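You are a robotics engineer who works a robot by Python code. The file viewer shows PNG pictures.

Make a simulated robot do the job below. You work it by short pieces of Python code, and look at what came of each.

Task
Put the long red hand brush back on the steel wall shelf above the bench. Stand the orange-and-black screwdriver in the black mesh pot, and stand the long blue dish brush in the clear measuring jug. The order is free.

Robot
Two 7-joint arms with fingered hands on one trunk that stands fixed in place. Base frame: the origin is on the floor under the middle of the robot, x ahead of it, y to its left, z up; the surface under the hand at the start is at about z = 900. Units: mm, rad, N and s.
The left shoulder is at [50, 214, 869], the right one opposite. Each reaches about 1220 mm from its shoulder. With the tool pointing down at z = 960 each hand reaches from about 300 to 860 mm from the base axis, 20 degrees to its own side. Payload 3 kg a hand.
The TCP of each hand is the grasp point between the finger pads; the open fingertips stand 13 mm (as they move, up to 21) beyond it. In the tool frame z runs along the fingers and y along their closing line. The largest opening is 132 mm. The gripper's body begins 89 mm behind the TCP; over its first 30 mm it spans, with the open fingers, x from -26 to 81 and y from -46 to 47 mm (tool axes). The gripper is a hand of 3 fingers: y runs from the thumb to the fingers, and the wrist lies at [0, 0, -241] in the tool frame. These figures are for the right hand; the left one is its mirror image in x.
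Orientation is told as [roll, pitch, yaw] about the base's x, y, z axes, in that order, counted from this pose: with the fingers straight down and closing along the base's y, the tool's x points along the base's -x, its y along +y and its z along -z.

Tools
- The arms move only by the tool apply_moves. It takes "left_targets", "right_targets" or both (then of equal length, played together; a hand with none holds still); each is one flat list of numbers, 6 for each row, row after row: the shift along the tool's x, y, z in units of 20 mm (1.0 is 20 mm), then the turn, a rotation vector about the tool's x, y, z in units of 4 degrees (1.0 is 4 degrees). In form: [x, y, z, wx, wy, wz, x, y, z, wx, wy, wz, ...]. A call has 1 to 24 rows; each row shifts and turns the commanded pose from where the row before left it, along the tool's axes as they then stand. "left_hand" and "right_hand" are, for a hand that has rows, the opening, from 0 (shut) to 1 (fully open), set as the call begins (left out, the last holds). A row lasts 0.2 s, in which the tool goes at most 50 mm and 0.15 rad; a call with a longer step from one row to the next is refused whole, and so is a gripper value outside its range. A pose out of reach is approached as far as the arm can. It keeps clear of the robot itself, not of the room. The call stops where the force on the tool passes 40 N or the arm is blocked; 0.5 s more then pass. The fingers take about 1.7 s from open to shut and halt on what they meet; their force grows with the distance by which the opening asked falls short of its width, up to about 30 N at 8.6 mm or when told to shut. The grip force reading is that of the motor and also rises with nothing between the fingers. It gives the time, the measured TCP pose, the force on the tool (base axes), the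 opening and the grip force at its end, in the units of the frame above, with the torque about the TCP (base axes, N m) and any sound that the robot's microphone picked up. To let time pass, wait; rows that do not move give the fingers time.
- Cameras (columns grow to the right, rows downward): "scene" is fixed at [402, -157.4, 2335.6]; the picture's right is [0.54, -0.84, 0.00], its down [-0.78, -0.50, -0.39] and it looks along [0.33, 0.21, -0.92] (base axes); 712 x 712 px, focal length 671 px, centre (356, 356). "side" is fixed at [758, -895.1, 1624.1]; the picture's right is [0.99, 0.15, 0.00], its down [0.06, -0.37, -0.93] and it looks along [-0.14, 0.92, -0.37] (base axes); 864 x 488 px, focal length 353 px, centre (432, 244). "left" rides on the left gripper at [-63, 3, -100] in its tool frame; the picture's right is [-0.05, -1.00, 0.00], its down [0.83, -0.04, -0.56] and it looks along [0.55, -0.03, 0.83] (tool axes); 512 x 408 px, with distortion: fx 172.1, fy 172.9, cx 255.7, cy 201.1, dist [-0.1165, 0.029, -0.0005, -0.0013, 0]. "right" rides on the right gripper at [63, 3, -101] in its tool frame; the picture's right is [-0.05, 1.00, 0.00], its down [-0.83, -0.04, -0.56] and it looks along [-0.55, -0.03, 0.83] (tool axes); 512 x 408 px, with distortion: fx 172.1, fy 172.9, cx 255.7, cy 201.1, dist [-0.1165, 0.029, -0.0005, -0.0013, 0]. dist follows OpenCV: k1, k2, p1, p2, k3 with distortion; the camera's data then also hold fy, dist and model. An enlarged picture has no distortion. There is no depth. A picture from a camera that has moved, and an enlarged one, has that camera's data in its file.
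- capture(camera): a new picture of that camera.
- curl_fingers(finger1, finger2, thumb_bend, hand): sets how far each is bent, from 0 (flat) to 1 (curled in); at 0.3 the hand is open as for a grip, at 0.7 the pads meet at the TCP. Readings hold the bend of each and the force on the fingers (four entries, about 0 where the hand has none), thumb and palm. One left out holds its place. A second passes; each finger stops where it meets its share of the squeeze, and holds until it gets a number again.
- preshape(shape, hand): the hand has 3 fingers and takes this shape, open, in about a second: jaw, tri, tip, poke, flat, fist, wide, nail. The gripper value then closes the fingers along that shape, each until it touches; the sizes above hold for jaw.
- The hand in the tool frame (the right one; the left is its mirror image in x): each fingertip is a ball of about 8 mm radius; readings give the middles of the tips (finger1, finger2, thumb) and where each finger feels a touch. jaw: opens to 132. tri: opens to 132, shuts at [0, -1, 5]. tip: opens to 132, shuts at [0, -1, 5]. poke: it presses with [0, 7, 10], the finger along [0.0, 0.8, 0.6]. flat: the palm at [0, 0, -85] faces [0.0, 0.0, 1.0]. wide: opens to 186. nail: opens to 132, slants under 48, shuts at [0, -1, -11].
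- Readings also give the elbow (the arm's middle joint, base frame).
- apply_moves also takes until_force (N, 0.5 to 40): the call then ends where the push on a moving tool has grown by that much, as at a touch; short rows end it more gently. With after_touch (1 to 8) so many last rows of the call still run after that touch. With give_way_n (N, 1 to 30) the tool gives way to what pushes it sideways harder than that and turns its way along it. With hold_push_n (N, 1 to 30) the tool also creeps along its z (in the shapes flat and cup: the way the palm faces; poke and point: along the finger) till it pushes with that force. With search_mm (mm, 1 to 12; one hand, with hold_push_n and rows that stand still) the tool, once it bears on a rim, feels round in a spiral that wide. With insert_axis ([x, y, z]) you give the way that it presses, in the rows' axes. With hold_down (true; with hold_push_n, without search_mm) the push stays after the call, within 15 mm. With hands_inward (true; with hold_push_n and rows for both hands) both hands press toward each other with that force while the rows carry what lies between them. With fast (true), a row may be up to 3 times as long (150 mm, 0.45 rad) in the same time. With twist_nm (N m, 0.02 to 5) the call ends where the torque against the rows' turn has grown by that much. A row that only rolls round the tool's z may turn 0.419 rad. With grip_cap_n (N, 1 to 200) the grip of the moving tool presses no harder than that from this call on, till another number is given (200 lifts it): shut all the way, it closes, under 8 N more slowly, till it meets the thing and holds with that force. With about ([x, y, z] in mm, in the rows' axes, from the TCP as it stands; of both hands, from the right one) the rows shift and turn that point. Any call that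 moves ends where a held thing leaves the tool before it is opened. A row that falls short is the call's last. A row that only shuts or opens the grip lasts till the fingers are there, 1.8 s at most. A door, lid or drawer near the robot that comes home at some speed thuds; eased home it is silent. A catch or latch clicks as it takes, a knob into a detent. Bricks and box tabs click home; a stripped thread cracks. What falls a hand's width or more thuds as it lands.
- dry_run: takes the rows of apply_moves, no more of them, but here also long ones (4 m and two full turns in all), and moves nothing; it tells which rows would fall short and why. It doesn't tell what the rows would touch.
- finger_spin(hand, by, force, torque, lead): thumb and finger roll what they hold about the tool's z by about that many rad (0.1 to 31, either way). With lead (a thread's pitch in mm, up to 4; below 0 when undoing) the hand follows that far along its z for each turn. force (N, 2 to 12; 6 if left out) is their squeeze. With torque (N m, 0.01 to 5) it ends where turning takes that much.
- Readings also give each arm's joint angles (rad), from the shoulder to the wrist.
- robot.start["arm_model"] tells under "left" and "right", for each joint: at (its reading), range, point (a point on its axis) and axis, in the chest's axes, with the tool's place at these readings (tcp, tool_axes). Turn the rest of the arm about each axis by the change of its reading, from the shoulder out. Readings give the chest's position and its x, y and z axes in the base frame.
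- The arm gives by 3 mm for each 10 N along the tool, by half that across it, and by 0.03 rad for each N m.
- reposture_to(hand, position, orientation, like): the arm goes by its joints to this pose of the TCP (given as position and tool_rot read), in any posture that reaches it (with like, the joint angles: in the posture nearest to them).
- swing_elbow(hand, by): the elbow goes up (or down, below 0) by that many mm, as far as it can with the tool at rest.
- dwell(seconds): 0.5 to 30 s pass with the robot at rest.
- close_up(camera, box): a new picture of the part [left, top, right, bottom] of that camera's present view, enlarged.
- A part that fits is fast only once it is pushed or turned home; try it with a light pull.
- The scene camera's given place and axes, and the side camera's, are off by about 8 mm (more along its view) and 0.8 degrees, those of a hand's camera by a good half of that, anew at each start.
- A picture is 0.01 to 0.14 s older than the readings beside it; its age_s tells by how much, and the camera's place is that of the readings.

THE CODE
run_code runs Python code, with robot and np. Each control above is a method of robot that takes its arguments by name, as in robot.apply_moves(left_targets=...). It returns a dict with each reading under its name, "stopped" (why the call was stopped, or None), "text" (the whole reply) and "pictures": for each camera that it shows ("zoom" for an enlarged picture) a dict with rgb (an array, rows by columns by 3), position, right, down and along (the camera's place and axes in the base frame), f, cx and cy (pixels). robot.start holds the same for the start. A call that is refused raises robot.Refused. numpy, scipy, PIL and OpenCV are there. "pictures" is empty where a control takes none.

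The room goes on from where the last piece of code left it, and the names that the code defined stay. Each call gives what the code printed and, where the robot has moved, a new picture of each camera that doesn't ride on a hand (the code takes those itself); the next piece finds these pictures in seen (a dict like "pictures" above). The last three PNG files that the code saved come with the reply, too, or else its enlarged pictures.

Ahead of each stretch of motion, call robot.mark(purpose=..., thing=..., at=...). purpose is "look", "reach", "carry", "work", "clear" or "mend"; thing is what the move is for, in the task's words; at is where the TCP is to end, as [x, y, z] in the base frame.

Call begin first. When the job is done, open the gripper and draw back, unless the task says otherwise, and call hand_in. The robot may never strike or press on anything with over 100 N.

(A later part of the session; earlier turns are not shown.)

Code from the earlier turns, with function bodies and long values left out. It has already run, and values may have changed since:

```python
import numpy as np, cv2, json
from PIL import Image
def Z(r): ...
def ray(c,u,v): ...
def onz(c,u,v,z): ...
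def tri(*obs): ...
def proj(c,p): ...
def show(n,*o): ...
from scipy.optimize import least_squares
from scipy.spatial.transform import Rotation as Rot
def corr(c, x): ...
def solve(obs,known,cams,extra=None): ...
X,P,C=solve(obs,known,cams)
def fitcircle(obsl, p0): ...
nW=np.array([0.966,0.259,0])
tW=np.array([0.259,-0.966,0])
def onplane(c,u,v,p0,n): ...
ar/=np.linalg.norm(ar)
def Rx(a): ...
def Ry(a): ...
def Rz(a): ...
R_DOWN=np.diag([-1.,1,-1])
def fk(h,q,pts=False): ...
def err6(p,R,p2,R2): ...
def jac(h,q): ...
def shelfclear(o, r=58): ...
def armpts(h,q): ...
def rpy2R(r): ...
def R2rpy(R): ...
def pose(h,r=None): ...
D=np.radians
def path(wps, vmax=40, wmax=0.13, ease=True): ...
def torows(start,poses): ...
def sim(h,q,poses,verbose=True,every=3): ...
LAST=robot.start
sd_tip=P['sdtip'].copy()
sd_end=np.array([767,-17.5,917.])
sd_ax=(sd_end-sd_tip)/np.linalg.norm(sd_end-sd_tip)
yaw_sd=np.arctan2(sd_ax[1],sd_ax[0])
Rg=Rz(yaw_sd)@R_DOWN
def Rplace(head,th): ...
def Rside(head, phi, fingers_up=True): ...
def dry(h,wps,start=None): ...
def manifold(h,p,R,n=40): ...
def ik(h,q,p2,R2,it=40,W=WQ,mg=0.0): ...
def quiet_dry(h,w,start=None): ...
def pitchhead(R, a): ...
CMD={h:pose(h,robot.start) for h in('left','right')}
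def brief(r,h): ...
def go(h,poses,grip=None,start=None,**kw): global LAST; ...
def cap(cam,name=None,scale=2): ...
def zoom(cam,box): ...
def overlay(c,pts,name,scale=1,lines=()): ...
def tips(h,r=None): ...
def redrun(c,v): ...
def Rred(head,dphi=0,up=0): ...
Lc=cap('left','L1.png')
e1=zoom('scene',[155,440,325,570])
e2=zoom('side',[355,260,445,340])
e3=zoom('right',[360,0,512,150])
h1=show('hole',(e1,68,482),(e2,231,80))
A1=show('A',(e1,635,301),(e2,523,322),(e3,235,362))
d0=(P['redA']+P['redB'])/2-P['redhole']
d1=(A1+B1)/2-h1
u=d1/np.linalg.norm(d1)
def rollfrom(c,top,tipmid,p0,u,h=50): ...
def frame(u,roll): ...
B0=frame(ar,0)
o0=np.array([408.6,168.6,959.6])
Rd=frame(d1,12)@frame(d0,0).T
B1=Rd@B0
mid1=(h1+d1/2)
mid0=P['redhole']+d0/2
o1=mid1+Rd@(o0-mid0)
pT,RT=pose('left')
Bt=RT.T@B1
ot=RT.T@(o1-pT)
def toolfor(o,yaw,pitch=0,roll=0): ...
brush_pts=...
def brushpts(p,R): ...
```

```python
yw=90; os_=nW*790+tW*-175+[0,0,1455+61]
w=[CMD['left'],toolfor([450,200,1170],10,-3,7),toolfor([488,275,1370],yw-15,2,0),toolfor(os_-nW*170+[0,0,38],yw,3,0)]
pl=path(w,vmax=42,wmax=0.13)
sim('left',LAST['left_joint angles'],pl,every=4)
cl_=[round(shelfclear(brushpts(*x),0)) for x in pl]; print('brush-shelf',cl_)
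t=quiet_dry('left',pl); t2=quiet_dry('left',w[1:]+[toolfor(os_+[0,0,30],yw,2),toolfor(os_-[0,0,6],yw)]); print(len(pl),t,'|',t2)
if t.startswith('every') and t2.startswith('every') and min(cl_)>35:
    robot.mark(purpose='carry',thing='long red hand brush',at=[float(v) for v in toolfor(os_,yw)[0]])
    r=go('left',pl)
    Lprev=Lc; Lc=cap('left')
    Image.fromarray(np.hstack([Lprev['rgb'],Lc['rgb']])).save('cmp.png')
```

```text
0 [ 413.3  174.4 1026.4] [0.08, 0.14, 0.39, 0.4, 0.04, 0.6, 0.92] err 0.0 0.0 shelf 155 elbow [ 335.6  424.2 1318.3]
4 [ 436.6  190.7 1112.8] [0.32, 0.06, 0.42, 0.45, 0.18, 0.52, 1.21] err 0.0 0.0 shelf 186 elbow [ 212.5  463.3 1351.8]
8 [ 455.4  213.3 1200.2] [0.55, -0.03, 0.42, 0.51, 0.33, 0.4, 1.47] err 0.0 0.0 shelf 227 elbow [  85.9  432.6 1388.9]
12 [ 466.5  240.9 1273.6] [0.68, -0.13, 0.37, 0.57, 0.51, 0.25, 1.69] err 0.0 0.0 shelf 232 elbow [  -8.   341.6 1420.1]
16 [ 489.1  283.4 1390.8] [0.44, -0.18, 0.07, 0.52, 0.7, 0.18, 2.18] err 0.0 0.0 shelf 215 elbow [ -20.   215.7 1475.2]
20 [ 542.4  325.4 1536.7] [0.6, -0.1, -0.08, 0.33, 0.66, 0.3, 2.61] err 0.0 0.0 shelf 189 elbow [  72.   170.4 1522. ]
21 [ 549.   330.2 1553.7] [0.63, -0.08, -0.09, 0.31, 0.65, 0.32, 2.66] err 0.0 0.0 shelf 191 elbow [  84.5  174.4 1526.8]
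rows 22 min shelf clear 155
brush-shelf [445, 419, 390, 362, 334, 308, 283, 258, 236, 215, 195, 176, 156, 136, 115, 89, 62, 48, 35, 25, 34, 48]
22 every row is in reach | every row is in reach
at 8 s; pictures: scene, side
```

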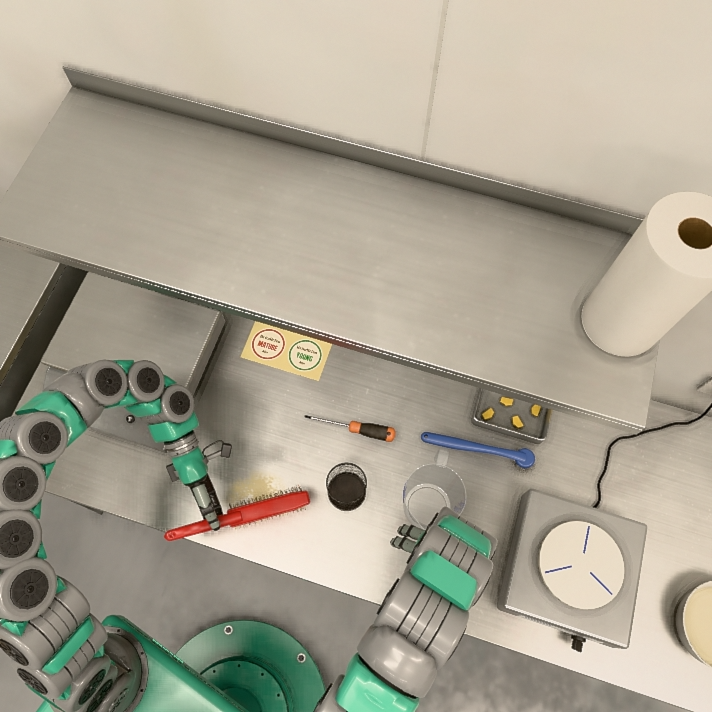

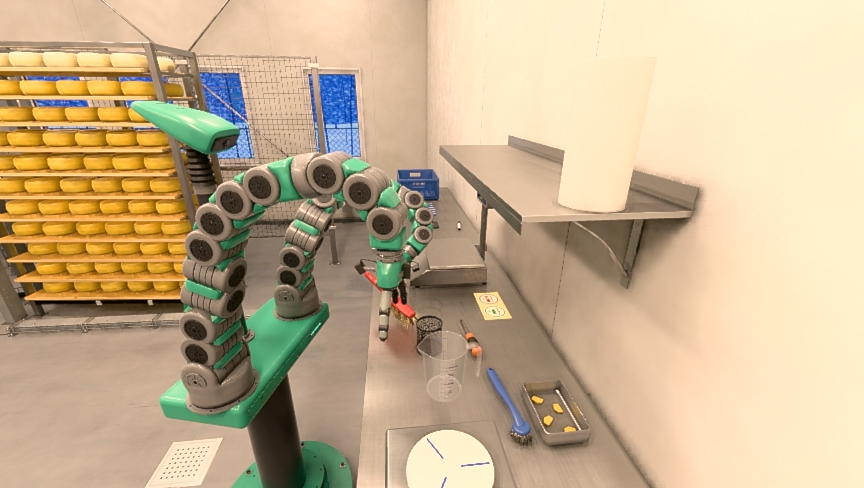

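```python
w=[CMD['left'],toolfor([448,200,1170],10,-3,7),toolfor([472,275,1370],yw-13,2,0),toolfor(os_-nW*195+[0,0,40],yw,3,0)]
pl=path(w,vmax=42,wmax=0.13)
sim('left',LAST['left_joint angles'],pl,every=4)
cl_=[round(shelfclear(brushpts(*x),0)) for x in pl]; print('brush-shelf',cl_)
t=quiet_dry('left',pl); t2=quiet_dry('left',w[1:]+[toolfor(os_+[0,0,30],yw,2),toolfor(os_-[0,0,6],yw)]); print(len(pl),t,'|',t2)
if t.startswith('every') and t2.startswith('every') and min(cl_)>35:
    robot.mark(purpose='carry',thing='long red hand brush',at=[float(v) for v in toolfor(os_,yw)[0]])
    r=go('left',pl)
    Lprev=Lc; Lc=cap('left')
    Image.fromarray(np.hstack([Lprev['rgb'],Lc['rgb']])).save('cmp.png')
```

```text
0 [ 413.4  174.4 1026.2] [0.08, 0.14, 0.38, 0.4, 0.04, 0.6, 0.92] err 0.0 0.0 shelf 155 elbow [ 336.1  423.9 1318.2]
4 [ 436.1  190.1 1109.8] [0.31, 0.07, 0.42, 0.45, 0.18, 0.52, 1.2] err 0.0 0.0 shelf 184 elbow [ 217.7  463.  1350.5]
8 [ 450.8  211.4 1194. ] [0.55, -0.03, 0.42, 0.51, 0.32, 0.41, 1.45] err 0.0 0.0 shelf 227 elbow [  91.1  436.5 1386.2]
12 [ 456.7  236.4 1260.9] [0.72, -0.13, 0.39, 0.57, 0.48, 0.27, 1.65] err 0.0 0.0 shelf 241 elbow [  -8.3  349.2 1414.2]
16 [ 466.   272.6 1357.1] [0.49, -0.21, 0.14, 0.55, 0.68, 0.17, 2.08] err 0.0 0.0 shelf 238 elbow [ -44.2  226.8 1458.1]
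20 [ 508.1  312.3 1507.3] [0.56, -0.14, -0.07, 0.39, 0.68, 0.28, 2.54] err 0.0 0.0 shelf 210 elbow [  31.1  158.2 1510.4]
22 [ 524.9  323.7 1555.7] [0.64, -0.1, -0.08, 0.32, 0.65, 0.33, 2.65] err 0.0 0.0 shelf 214 elbow [  63.4  165.3 1525.8]
rows 23 min shelf clear 155
brush-shelf [445, 420, 392, 365, 338, 312, 288, 265, 243, 224, 206, 188, 171, 154, 138, 120, 98, 79, 71, 58, 49, 51, 60]
23 every row is in reach | every row is in reach
t 12.8 stopped None
  position [527.4, 322.4, 1555.7]
  tool_rot [-1.264, -0.085, 1.718]
  force [0.0, -0.4, -2.1]
  torque [-0.22, 0.02, -0.01]
  gripper_width 21.3
  gripper_force 30.2
  finger forces [15.9, 11.3, 0.0, 0.0, 25.0, 0.0]
  fingertips [[-12.4, 18.4, 5.0], [11.8, 14.3, 3.5], [-0.5, -16.2, 2.6]]
  joint angles [0.716, -0.101, -0.096, 0.312, 0.75, 0.342, 2.609]
  elbow [70.9, 158.3, 1523.8]
  ["left joints allow a turn about the tool's z of: [6.283, -0.524]"]
  off: pos [ 2.5 -1.3  0. ] rot deg [-0.6 -0.2 -0.3]
at 13 s; pictures: scene, side, cmp.png
```

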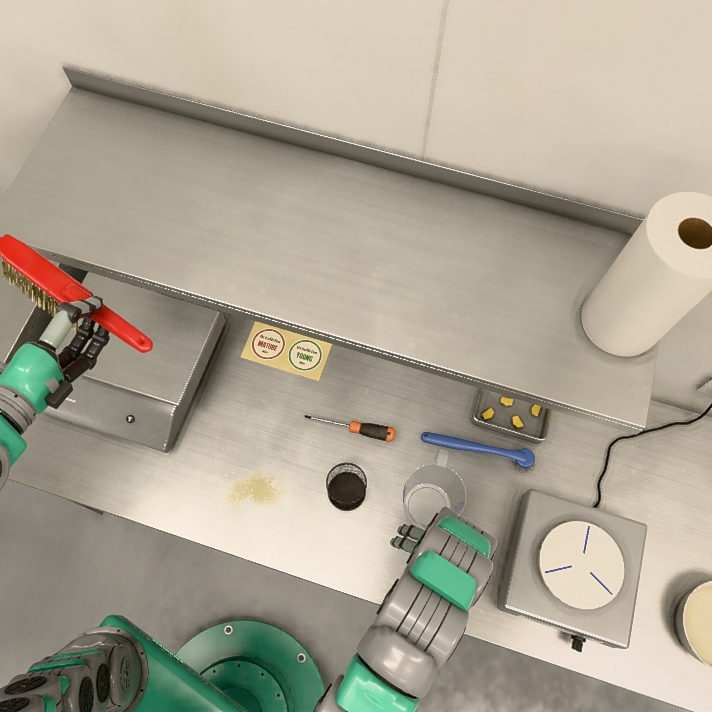

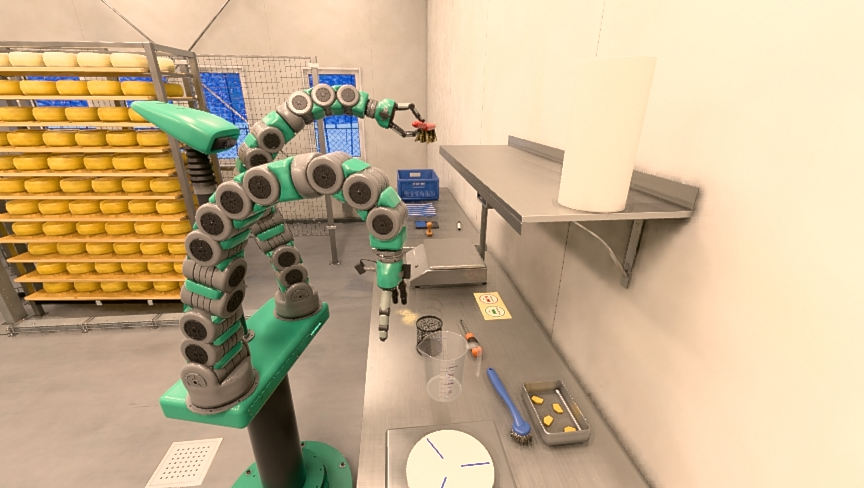

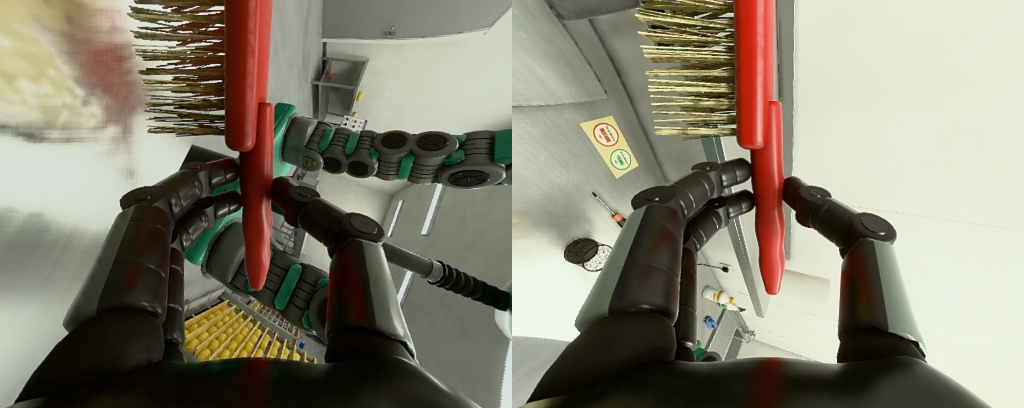

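```python
e1=zoom('scene',[0,215,170,385]); e2=zoom('side',[375,90,475,160])
pT,RT=pose('left'); bp=brushpts(pT,RT); print(bp)
hole_b=B0.T@(P['redhole']-o0); A_b=B0.T@(P['redA']-o0); B_b=B0.T@(P['redB']-o0)
kp=[pT+RT@(ot+Bt@x) for x in (hole_b,A_b,B_b)]; print(kp,[proj(e1,k) for k in kp],[proj(e2,k) for k in kp])
overlay(e1,list(bp)+kp,'e1.png'); overlay(e2,list(bp)+kp,'e2.png')
```

```text
[[ 531.5  221.9 1551.9]
 [ 531.9  321.4 1568. ]
 [ 532.8  509.1 1553.8]
 [ 517.8  509.4 1548.7]
 [ 547.8  509.3 1548.8]
 [ 507.9  499.3 1502.2]
 [ 557.9  499.1 1502.4]
 [ 507.3  359.5 1496.5]
 [ 557.3  359.2 1496.6]
 [ 507.6  424.4 1499.1]
 [ 557.6  424.2 1499.3]]
[array([ 530.5,  238.7, 1562.7]), array([ 521.3,  506. , 1553.3]), array([ 542.1,  505.3, 1555.5])] [array([612.5, 540.4]), array([-53.7, 150.2]), array([-9.1, 99.7])] [array([361.3, 232.7]), array([439.8, 224.2]), array([477.2, 220.3])]
at 13 s; pictures: e1.png, e2.png
```

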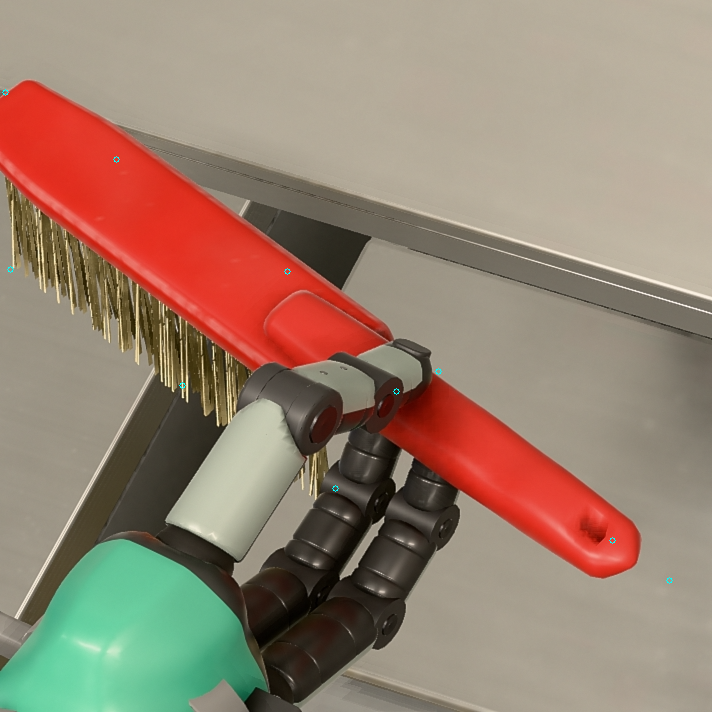

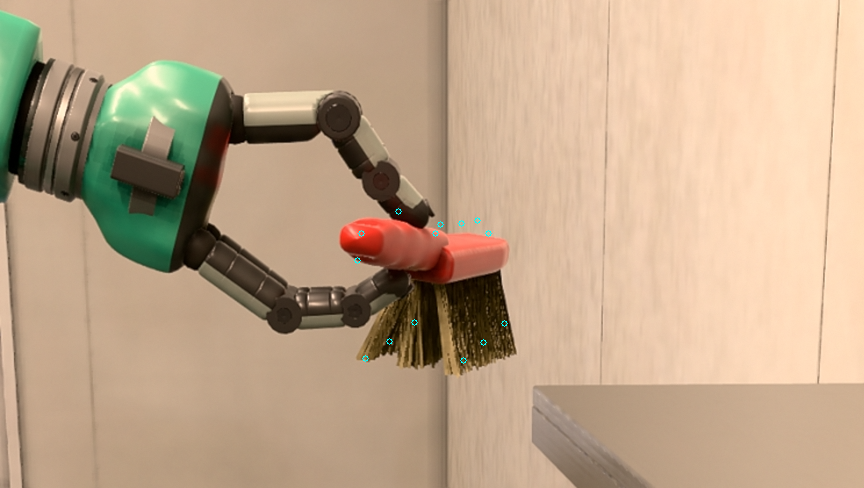

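```python
h2=show('hole',(e1,593,526),(e2,357,221)); B2=show('B',(e1,27,85),(e2,502,241))
b1_=onplane(e2,360,360,[0,357,0],np.array([0,1,0.])); b2_=onplane(e2,455,374,[0,357,0],np.array([0,1,0.])); print(b1_,b2_,np.degrees(np.arctan2((b1_-b2_)[2],(b2_-b1_)[0])))
b3_=onplane(e2,515,354,[0,500,0],np.array([0,1,0.])); print(b3_)
vb=B_b-hole_b; vw=B2-h2; print(np.linalg.norm(vb),np.linalg.norm(vw))
ROLL=6.5
def mk(x): return Rz(x[0])@Ry(-x[1])@Rx(D(ROLL))
s=least_squares(lambda x: mk(x)@vb/np.linalg.norm(vb)-vw/np.linalg.norm(vw),[1.57,0]); print('yaw,pitch',np.degrees(s.x))
B2R=mk(s.x); o2=(h2+B2)/2-B2R@(hole_b+B_b)/2
Bt=RT.T@B2R; ot_m=RT.T@(o2-pT); print(np.round(Bt,2).tolist(),ot_m,ot)
ot=(ot+ot_m)/2
os_=nW*795+tW*-165+[0,0,1455+61]; yw=92
w=[CMD['left'],toolfor(os_-nW*100+[0,0,38],yw,2,0),toolfor(os_+[0,0,14],yw,0.5,0)]
pl=path(w,vmax=35,wmax=0.1)
sim('left',LAST['left_joint angles'],pl,every=2)
cl_=[round(shelfclear(brushpts(*x),0)) for x in pl]; print('brush-shelf',cl_, 'tool z',pl[-1][1][:,2].round(2).tolist())
t=quiet_dry('left',pl+[toolfor(os_-[0,0,6],yw)]); print(t)
if t.startswith('every') and min(cl_)>10:
    robot.mark(purpose='carry',thing='long red hand brush',at=[float(v) for v in toolfor(os_,yw)[0]])
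    r=go('left',pl)
    e2=zoom('side',[425,100,525,170]); Image.fromarray(e2['rgb']).save('e2.png')
```

```text
hole [ 528.9  243.5 1567.7] [1.2 1.2]
B [ 554.9  509.  1544.6] [0.4 0.4]
[ 505.3  357.  1495.8] [ 553.6  357.  1489.9] 7.044915739243291
[ 564.2  500.  1486. ]
266.9603856214413 267.8530960352534
yaw,pitch [86.2 -0.8]
[[-0.97, -0.22, -0.07], [0.03, 0.2, -0.98], [0.23, -0.95, -0.19]] [-3.  -2.6  7. ] [ 1.2 -1.8  4.1]
0 [ 538.7  324.9 1555.6] [0.7, -0.1, -0.12, 0.32, 0.77, 0.32, 2.61] err 0.0 0.0 shelf 201 elbow [  79.8  152.1 1521.5]
2 [ 594.9  332.3 1554.1] [0.68, -0.08, -0.18, 0.32, 0.83, 0.25, 2.65] err 0.0 0.0 shelf 150 elbow [ 126.   144.1 1510.5]
4 [ 654.9  343.9 1548.6] [0.7, -0.04, -0.22, 0.29, 0.85, 0.24, 2.71] err 0.0 0.0 shelf 100 elbow [ 180.6  160.4 1503.9]
6 [ 707.4  358.9 1533.3] [0.74, 0.0, -0.24, 0.26, 0.85, 0.23, 2.77] err 0.0 0.0 shelf 57 elbow [ 227.8  183.5 1493.9]
7 [ 719.8  363.  1528.8] [0.74, 0.01, -0.24, 0.25, 0.84, 0.23, 2.79] err 0.0 0.0 shelf 48 elbow [ 238.9  189.9 1490.8]
rows 8 min shelf clear 48
brush-shelf [44, 43, 40, 39, 35, 27, 19, 14] tool z [0.95, 0.27, -0.19]
every row is in reach
t 14.8 stopped None
  position [722.6, 361.7, 1529.1]
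  tool_rot [-1.375, -0.076, 1.829]
  force [0.8, 0.2, -2.8]
  torque [-0.2, -0.05, 0.0]
  gripper_width 21.1
  gripper_force 30.3
  finger forces [16.6, 10.9, 0.0, 0.0, 25.0, 0.0]
  fingertips [[-12.3, 17.5, 3.9], [11.8, 14.3, 3.5], [-0.5, -16.2, 2.6]]
  joint angles [0.738, 0.016, -0.241, 0.246, 0.812, 0.229, 2.822]
  elbow [239.2, 195.0, 1489.5]
  ["left joints allow a turn about the tool's z of: [6.283, -0.175]"]
  off: pos [ 2.8 -1.3  0.3] rot deg [-0.5  0.2 -0. ]
at 15 s; pictures: scene, side, e2.png
```

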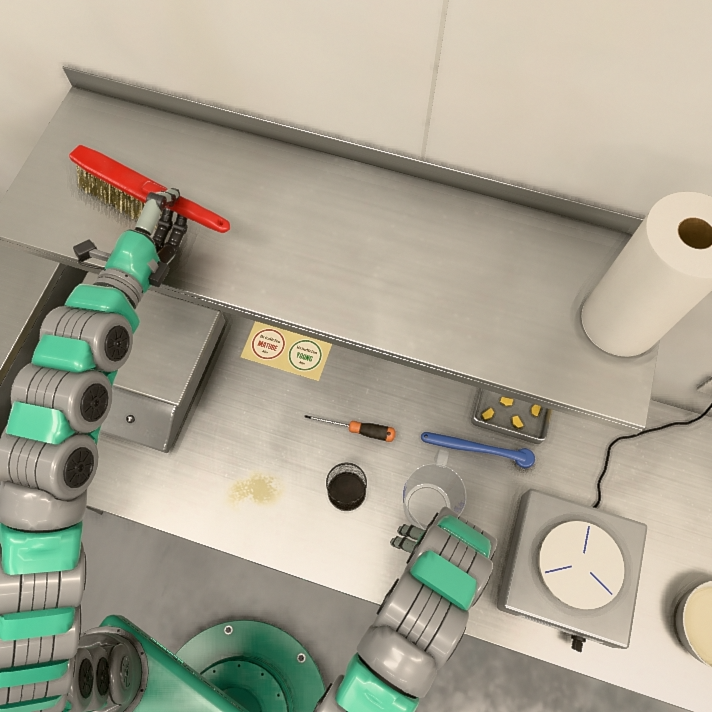

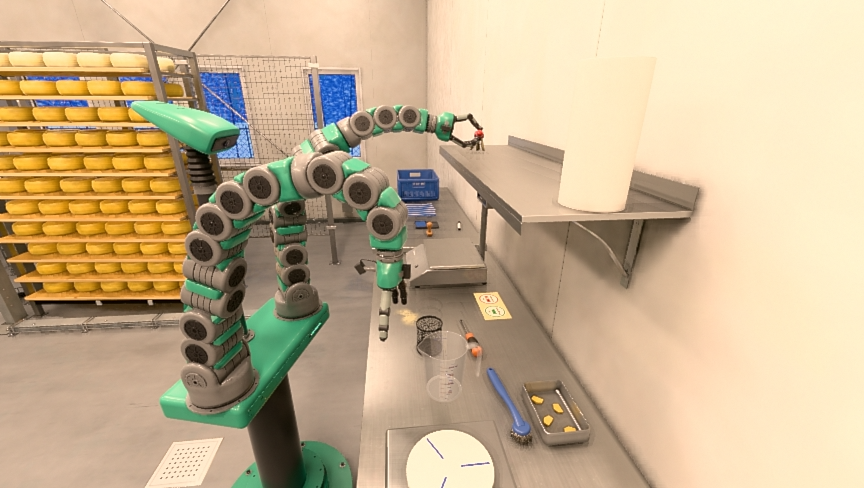

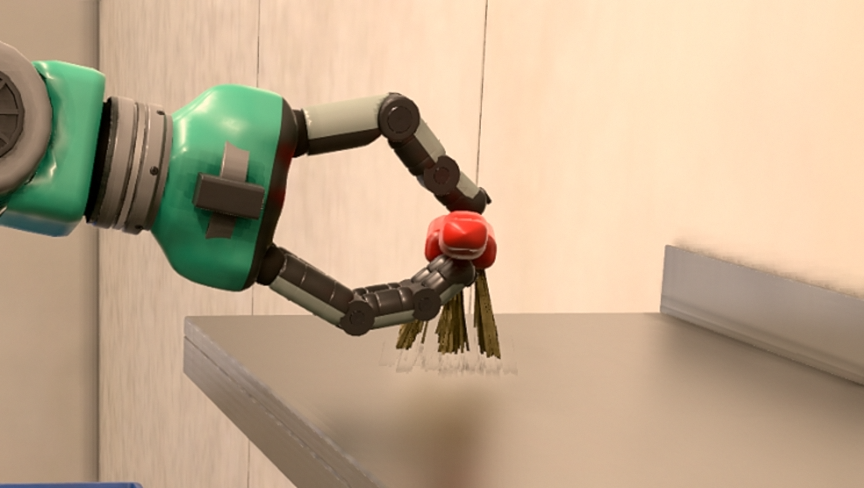

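```python
p,R=CMD['left']
pl=[(p-[0,0,k],R) for k in (4,8,11,13.5,16,18)]
r=go('left',pl,until_force=2.5)
e2=zoom('side',[425,100,525,170]); Image.fromarray(e2['rgb']).save('e2.png')
Lc=cap('left','L1.png')
```

```text
t 16.2 stopped stopped in row 4 (left hand): the force on the tool changed by as much as was asked; the commanded pose now lies on the row's line, as far along as the tool got
  position [721.7, 360.9, 1520.4]
  tool_rot [-1.382, -0.083, 1.831]
  force [0.6, 0.2, -1.9]
  torque [-0.18, 0.02, 0.0]
  gripper_width 21.6
  gripper_force 30.3
  finger forces [16.5, 11.0, 0.0, 0.0, 26.3, 0.0]
  fingertips [[-12.3, 17.5, 3.9], [11.8, 14.3, 3.5], [-0.3, -17.7, 3.1]]
  joint angles [0.707, 0.01, -0.239, 0.262, 0.82, 0.213, 2.787]
  elbow [236.0, 189.4, 1488.2]
  ["left joints allow a turn about the tool's z of: [6.283, -0.175]", "stopped in row 4 (left hand): the force on the tool changed by as much as was asked; the commanded pose now lies on the row's line, as far along as the tool got"]
  off: pos [ 1.9 -2.1  9.6] rot deg [ 0.  -0.1  0.1]
at 16 s; pictures: scene, side, e2.png, L1.png
```

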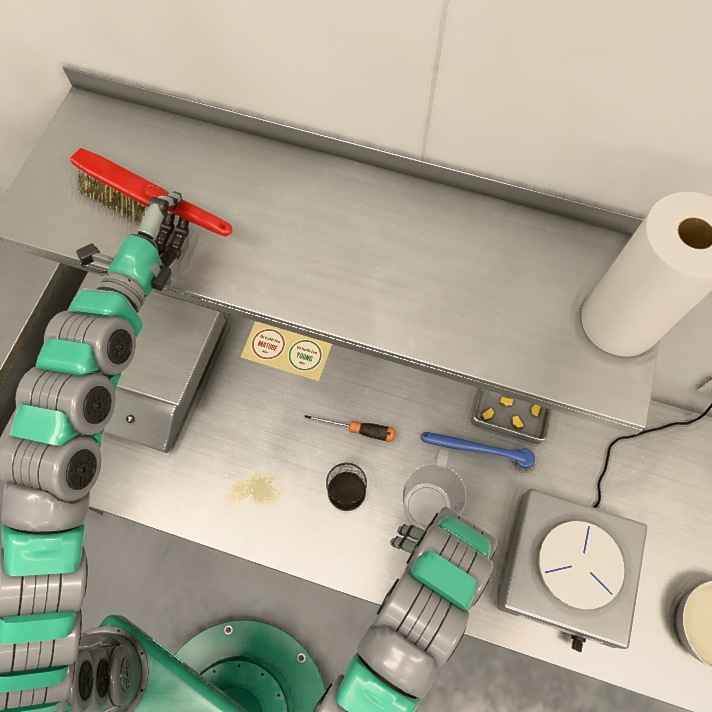

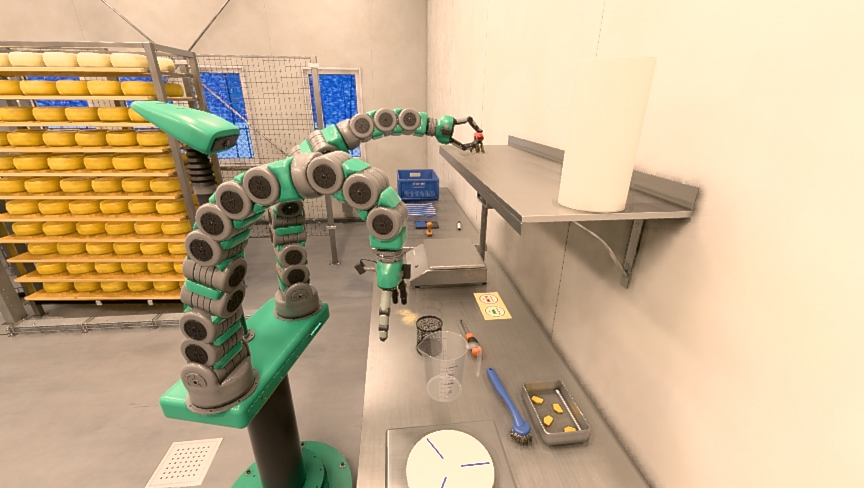

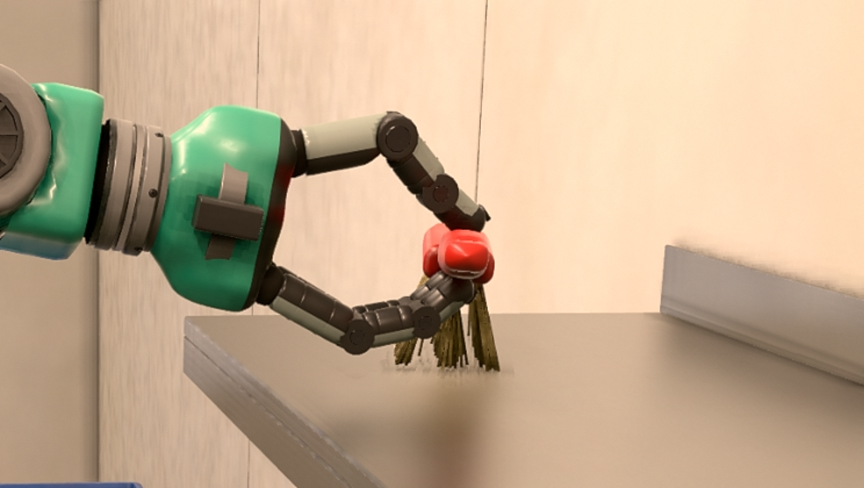

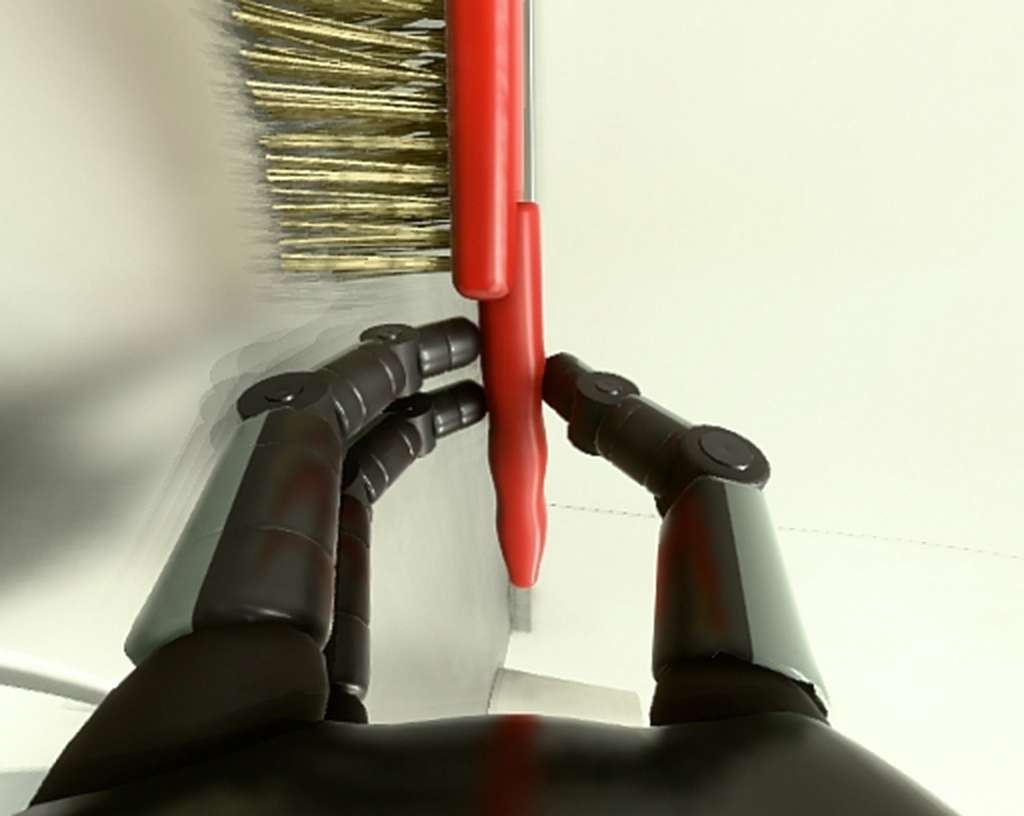

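```python
CMD['left']=(np.array([p[0],p[1],1520.2]),R)
r=go('left',[(CMD['left'][0]-[0,0,2.5],R)])
robot.mark(purpose='clear',thing='long red hand brush',at=[float(v) for v in CMD['left'][0]-nW*160+[0,0,10]])
r=go('left',[CMD['left']],grip=0.32)
e2=zoom('side',[425,100,525,170]); Image.fromarray(e2['rgb']).save('e2.png')
Lc=cap('left','L1.png')
```

```text
t 16.8 stopped None
  position [721.1, 361.9, 1520.2]
  tool_rot [-1.384, -0.083, 1.831]
  force [-1.6, -0.9, 1.4]
  torque [-0.09, -0.02, 0.0]
  gripper_width 21.3
  gripper_force 30.1
  finger forces [15.1, 10.6, 0.0, 0.0, 28.0, 0.0]
  fingertips [[-11.9, 16.7, 4.5], [11.8, 14.3, 3.5], [-0.3, -17.7, 3.1]]
  joint angles [0.703, 0.01, -0.237, 0.264, 0.822, 0.211, 2.782]
  elbow [236.2, 188.1, 1489.2]
  ["left joints allow a turn about the tool's z of: [6.283, -0.349]"]
  off: pos [ 1.3 -1.1  2.5] rot deg [ 0.1 -0.2  0.1]
t 18.7 stopped None
  position [720.9, 361.8, 1520.4]
  tool_rot [-1.382, -0.087, 1.831]
  force [-0.5, -0.7, -0.9]
  torque [-0.01, -0.01, 0.03]
  gripper_width 40.7
  gripper_force 0.1
  finger forces [0.0, 0.0, 0.1, 0.0, 0.0, 0.1]
  fingertips [[-11.6, 29.5, 4.4], [11.7, 28.7, 5.1], [0.3, -30.5, 3.4]]
  joint angles [0.703, 0.01, -0.237, 0.264, 0.82, 0.213, 2.784]
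  elbow [236.2, 188.1, 1489.2]
  ["left joints allow a turn about the tool's z of: [6.283, -0.175]"]
  off: pos [ 1.1 -1.2  2.7] rot deg [ 0.3 -0.   0.1]
at 19 s; pictures: scene, side, e2.png, L1.png
```

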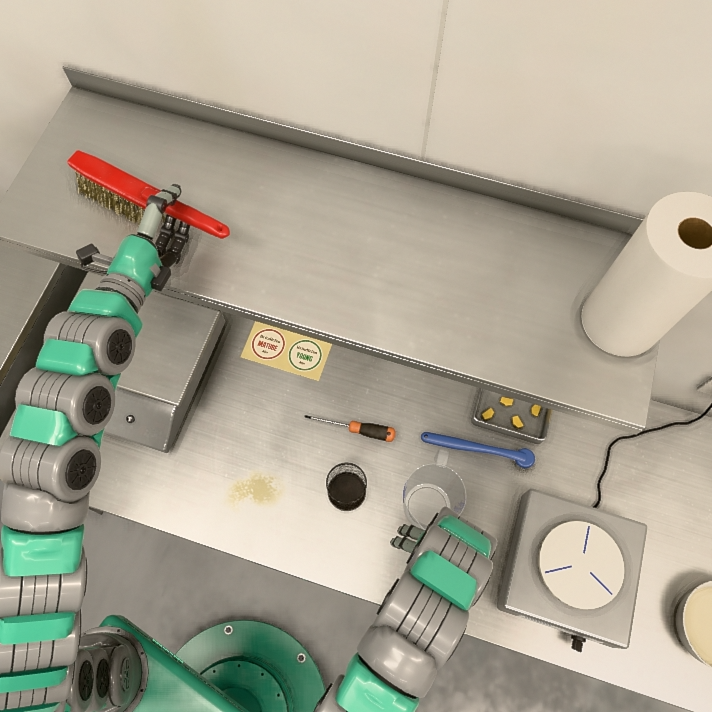

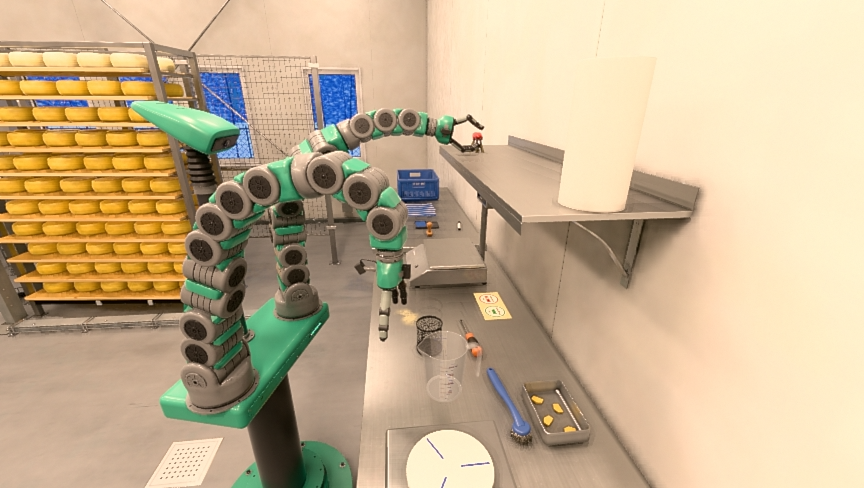

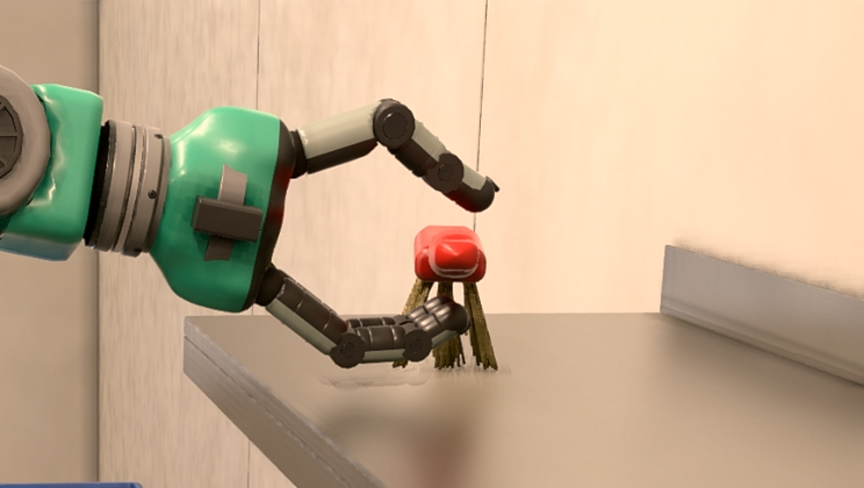

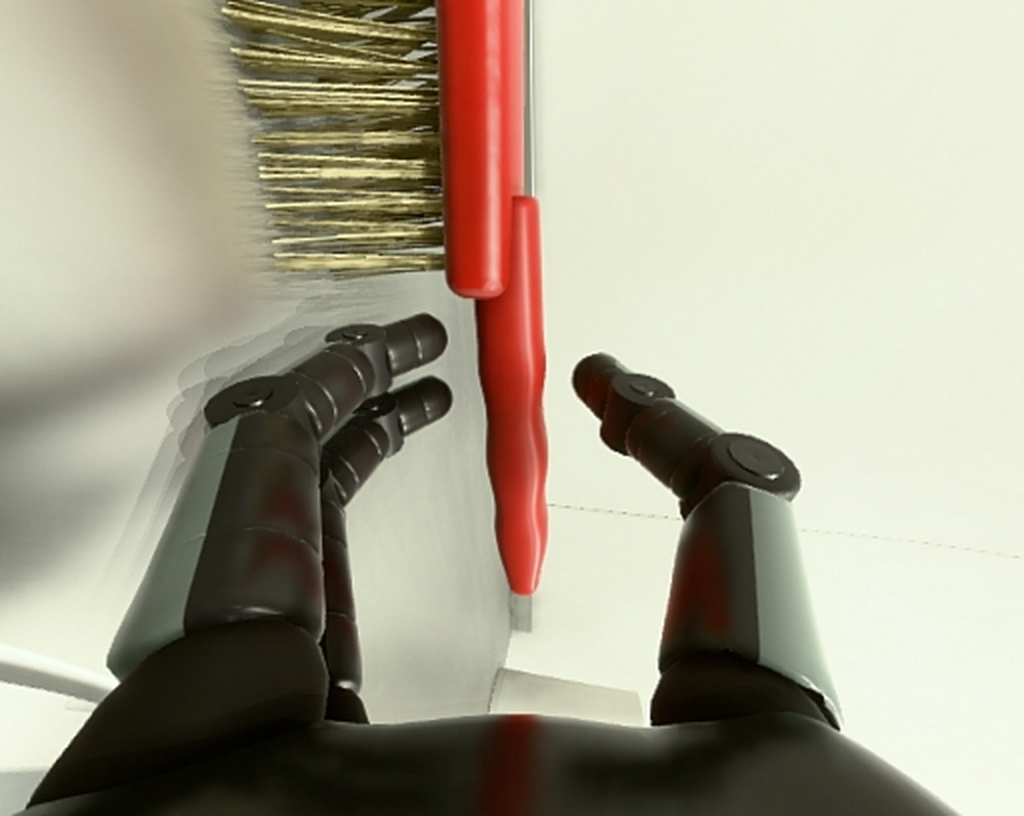

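```python
def handpts(h,p,R,op=60):
    s=1 if h=='right' else -1; k=op/2+8; kn=min(84,50+op*0.22)
    L=np.array([[12,k,13],[-12,k,13],[0,-k,13],[20,kn+8,-45],[-20,kn+8,-45],[0,-kn-8,-45],[s*85,18,-115],[s*85,-18,-115],[s*62,18,-92],[s*62,-18,-92],[-s*55,20,-125],[-s*55,-20,-125],[0,47,-95],[0,-47,-95]])
    return p+L@R.T
def Rtilt(yaw,head,tilt):  # fingers down at that yaw, then swung by tilt toward heading
    ax=np.array([np.sin(D(head)),-np.cos(D(head)),0]); return Rot.from_rotvec(ax*D(tilt)).as_matrix()@Rz(D(yaw))@R_DOWN
p,R=CMD['left']
pg=sd_tip+sd_ax*165; print(pg)
ysd=np.degrees(yaw_sd)
pre=pg+[-4,2,55]
wa=[(p,R),(p-R[:,2]*45,R),(p-R[:,2]*150+[0,0,-5],Rtilt(98,12,72)),(np.array([535,270,1400.]),Rtilt(60,5,52)),(np.array([560,190,1200.]),Rtilt(10,-5,28))]
wb=[wa[-1],(np.array([670,95,1040.]),Rtilt(-42,-15,10)),(pre,Rtilt(ysd,0,0))]
pa1=path(wa,vmax=45,wmax=0.14); pb1=path(wb,vmax=42,wmax=0.14)
q=sim('left',LAST['left_joint angles'],pa1,every=3); q=sim('left',q,pb1,every=2)
print([round(shelfclear(handpts('left',*x,41),0)) for x in pa1])
print(quiet_dry('left',pa1)); print(quiet_dry('left',wa[1:]+wb[1:]+[(pg+[0,0,4],Rg)]))
```

```text
[753.9  19.2 914.3]
0 [ 701.3  357.8 1521.6] [0.68, -0.01, -0.23, 0.28, 0.83, 0.21, 2.74] err 0.0 0.0 shelf 50 elbow [ 218.5  180.  1494. ]
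3 [ 583.2  325.9 1540.7] [0.69, -0.08, -0.15, 0.31, 0.78, 0.31, 2.7] err 0.0 0.0 shelf 158 elbow [ 118.9  156.  1518.1]
6 [ 542.8  291.5 1471.4] [0.6, -0.09, -0.12, 0.33, 0.66, 0.37, 2.41] err 0.0 0.0 shelf 169 elbow [  89.5  156.1 1519.5]
9 [ 535.   262.9 1381.7] [0.47, -0.1, -0.13, 0.37, 0.59, 0.38, 2.09] err 0.0 0.0 shelf 155 elbow [  91.2  153.6 1509.2]
12 [ 539.2  228.6 1295. ] [0.32, -0.08, -0.14, 0.4, 0.52, 0.38, 1.8] err 0.0 0.0 shelf 143 elbow [ 117.9  157.1 1499.3]
15 [ 555.7  195.3 1213. ] [0.2, -0.04, -0.15, 0.41, 0.45, 0.38, 1.56] err 0.0 0.0 shelf 138 elbow [ 169.8  158.9 1485.5]
16 [ 560.  190. 1200.] [0.18, -0.03, -0.15, 0.4, 0.44, 0.38, 1.52] err 0.0 0.0 shelf 138 elbow [ 180.7  158.8 1482.5]
rows 17 min shelf clear 50
0 [ 565.8  185.3 1188.3] [0.17, -0.02, -0.15, 0.4, 0.43, 0.38, 1.48] err 0.0 0.0 shelf 136 elbow [ 192.   159.2 1479.4]
2 [ 592.2  163.3 1142.1] [0.11, 0.03, -0.14, 0.39, 0.39, 0.38, 1.31] err 0.0 0.0 shelf 119 elbow [ 242.6  157.4 1463.6]
4 [ 624.5  135.3 1095.1] [0.05, 0.08, -0.14, 0.36, 0.34, 0.39, 1.14] err 0.0 0.0 shelf 96 elbow [ 302.8  149.8 1439.6]
6 [ 660.1  103.9 1051.2] [0.01, 0.14, -0.14, 0.31, 0.28, 0.42, 0.98] err 0.0 0.0 shelf 78 elbow [ 366.1  137.6 1406.9]
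8 [ 699.2   68.5 1010.8] [-0.03, 0.22, -0.13, 0.24, 0.22, 0.47, 0.82] err 0.0 0.0 shelf 64 elbow [ 431.7  121.6 1362.2]
10 [739.7  30.8 977.1] [-0.08, 0.31, -0.11, 0.13, 0.14, 0.55, 0.68] err 0.0 0.0 shelf 69 elbow [ 495.2  101.5 1302.4]
11 [749.9  21.2 969.3] [-0.1, 0.34, -0.1, 0.1, 0.11, 0.58, 0.64] err 0.0 0.0 shelf 72 elbow [ 511.1   95.1 1283. ]
rows 12 min shelf clear 64
[8, 27, 49, 73, 86, 90, 84, 84, 90, 99, 116, 131, 122, 112, 108, 111, 115]
every row is in reach
every row is in reach
at 19 s; pictures: scene, side
```

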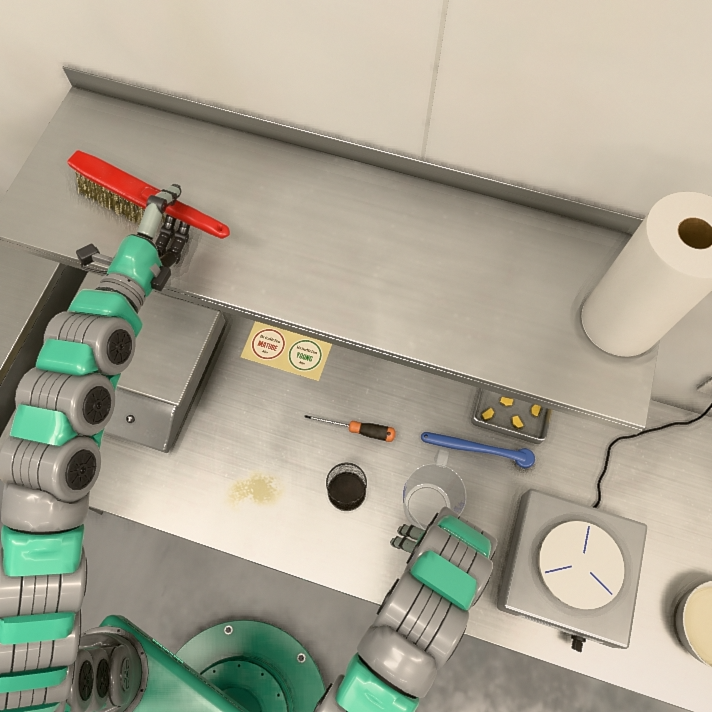

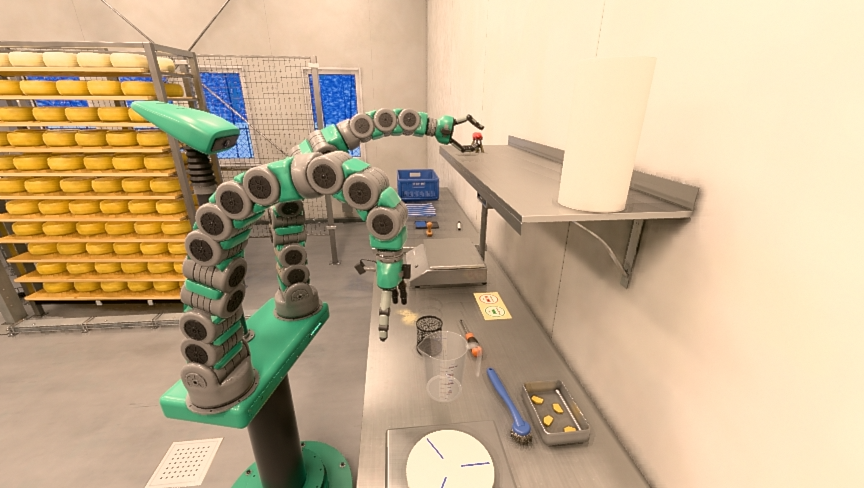

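```python
pa1=path(wa[:3],vmax=40,wmax=0.14)
robot.mark(purpose='clear',thing='long red hand brush',at=[float(v) for v in wa[2][0]])
r=go('left',pa1)
pb1=path(wa[2:]+wb[1:],vmax=45,wmax=0.14); print(len(pb1))
q=sim('left',LAST['left_joint angles'],pb1,every=4)
hc=min(shelfclear(handpts('left',*x,60),0) for x in pb1); t=quiet_dry('left',pb1[-24:]); print(hc,t)
if not r['stopped'] and len(pb1)<=24 and t.startswith('every') and hc>40:
    robot.mark(purpose='reach',thing='orange-and-black screwdriver',at=[float(v) for v in pg+[0,0,3]])
    r=go('left',pb1,grip=0.46)
    Lc=cap('left','L1.png')
```

```text
t 20.4 stopped None
  position [578.4, 323.9, 1542.4]
  tool_rot [-1.256, -0.067, 1.761]
  force [-0.3, 0.3, -0.3]
  torque [0.02, 0.0, -0.04]
  gripper_width 40.7
  gripper_force 0.1
  finger forces [0.0, 0.0, 0.0, 0.0, 0.0, 0.0]
  fingertips [[-11.6, 29.5, 4.4], [11.7, 28.7, 5.1], [0.3, -30.5, 3.4]]
  joint angles [0.707, -0.075, -0.152, 0.3, 0.782, 0.319, 2.698]
  elbow [117.5, 156.8, 1517.9]
  ["left joints allow a turn about the tool's z of: [6.283, -0.349]"]
  off: pos [0.4 0.8 1.4] rot deg [0.  0.  0.1]
24
0 [ 572.1  318.7 1529.1] [0.69, -0.08, -0.15, 0.31, 0.77, 0.33, 2.64] err 0.0 0.0 shelf 163 elbow [ 111.1  154.6 1519.2]
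4 [ 536.4  278.8 1422.9] [0.54, -0.1, -0.13, 0.35, 0.63, 0.38, 2.22] err 0.0 0.0 shelf 161 elbow [  87.4  151.4 1513. ]
8 [ 541.6  233.9 1304.4] [0.36, -0.08, -0.15, 0.38, 0.53, 0.39, 1.85] err 0.0 0.0 shelf 139 elbow [ 121.5  154.8 1500.7]
12 [ 562.9  184.8 1189.3] [0.17, -0.02, -0.15, 0.41, 0.46, 0.38, 1.47] err 0.0 0.0 shelf 139 elbow [ 188.   157.2 1479.2]
16 [ 622.2  132.4 1093.2] [0.05, 0.08, -0.14, 0.37, 0.37, 0.38, 1.1] err 0.0 0.0 shelf 100 elbow [ 299.7  152.1 1439.9]
20 [ 699.9   67.8 1010.1] [-0.02, 0.22, -0.14, 0.24, 0.22, 0.47, 0.83] err 0.0 0.0 shelf 64 elbow [ 433.1  119.6 1360.5]
23 [749.9  21.2 969.3] [-0.1, 0.34, -0.11, 0.1, 0.12, 0.58, 0.64] err 0.0 0.0 shelf 72 elbow [ 511.2   95.5 1282.7]
rows 24 min shelf clear 64
73.08697493181455 every row is in reach
t 25.6 stopped None
  position [751.4, 22.0, 970.9]
  tool_rot [0.0, -0.001, -1.229]
  force [-0.5, -0.6, -0.6]
  torque [0.04, 0.0, 0.0]
  gripper_width 59.1
  gripper_force 0.1
  finger forces [0.0, 0.0, 0.0, 0.1, 0.0, 0.0]
  fingertips [[-12.3, 37.8, 5.6], [11.9, 38.8, 4.9], [-1.0, -39.7, 4.2]]
  joint angles [0.042, 0.346, -0.192, 0.072, 0.199, 0.593, 0.679]
  elbow [513.5, 104.0, 1272.0]
  ["left joints allow a turn about the tool's z of: [3.84, -2.618]"]
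  off: pos [1.5 0.8 1.6] rot deg [-0.1 -0.  -0. ]
at 26 s; pictures: scene, side, L1.png
```

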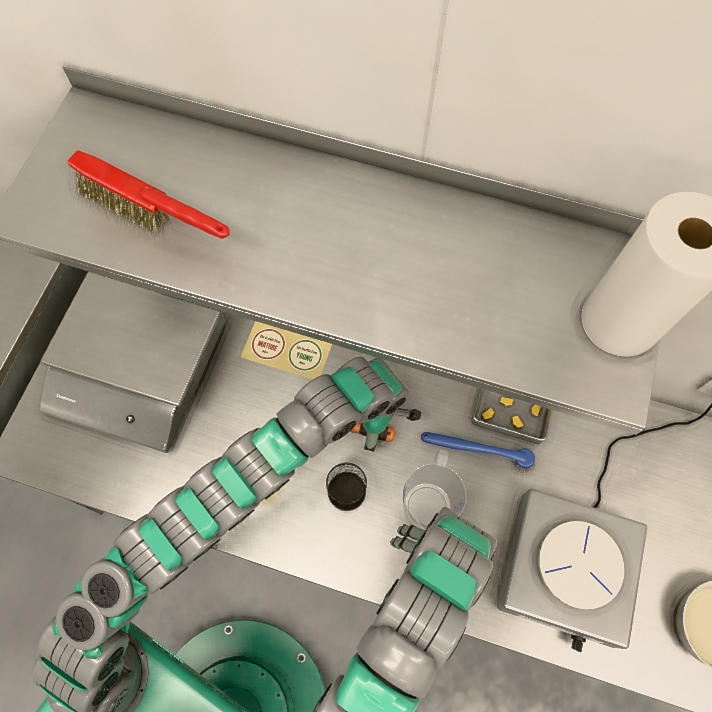

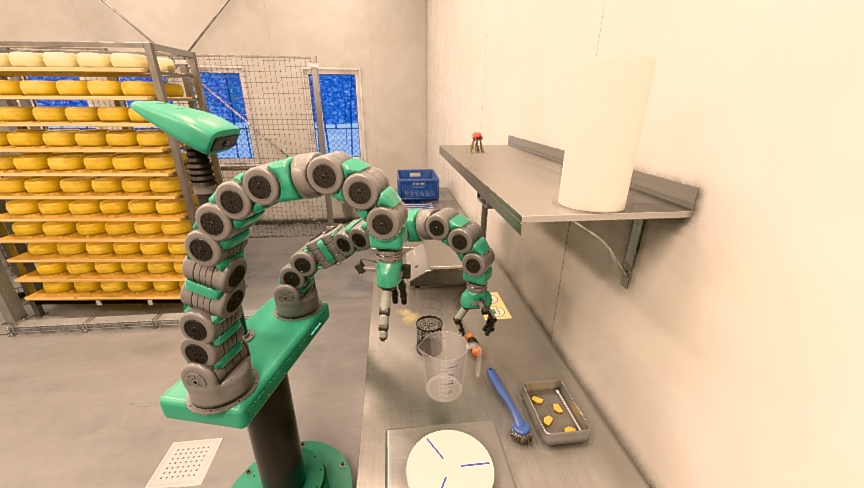

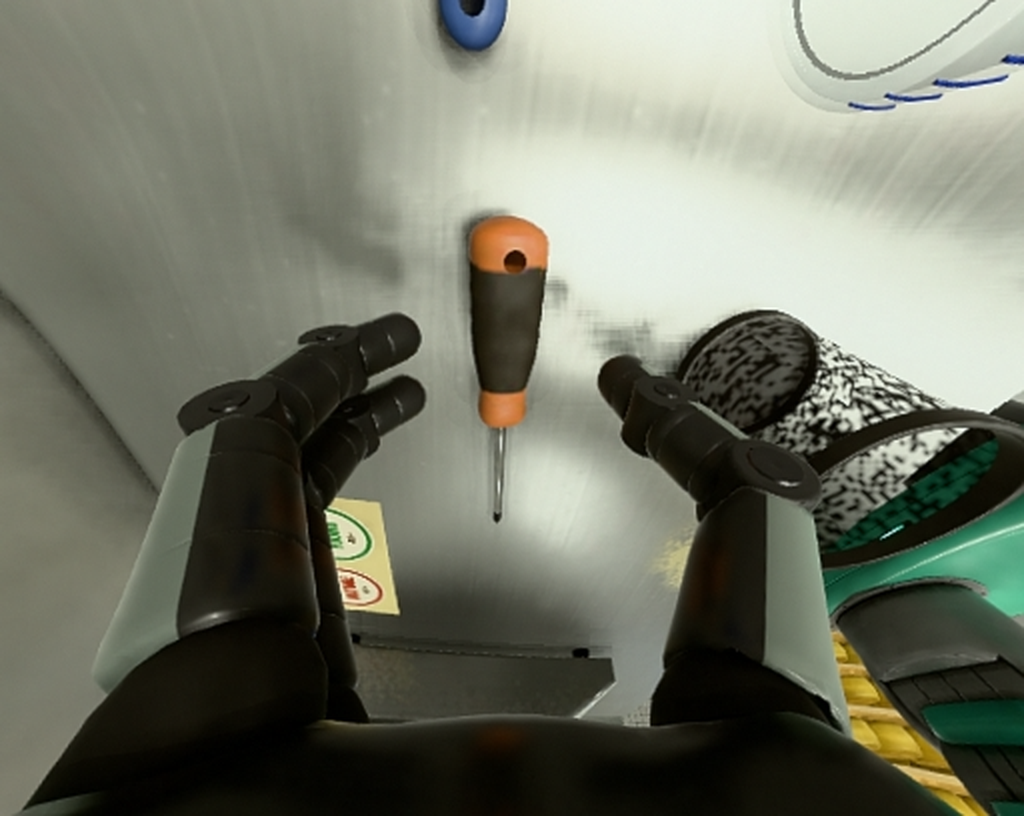

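```python
raw=Z(robot.close_up(camera='left',box=[150,95,350,315]))
Image.fromarray(raw['rgb']).resize((1024,820),Image.LANCZOS).save('o0.png')
zc=corr(raw,X['left'])
overlay(zc,[P['sdtip'],P['sdhole'],P['lab1'],P['lab2'],pg,sd_end]+tips('left'),'o1.png',2)
```

```text
at 26 s; pictures: o0.png, o1.png
```

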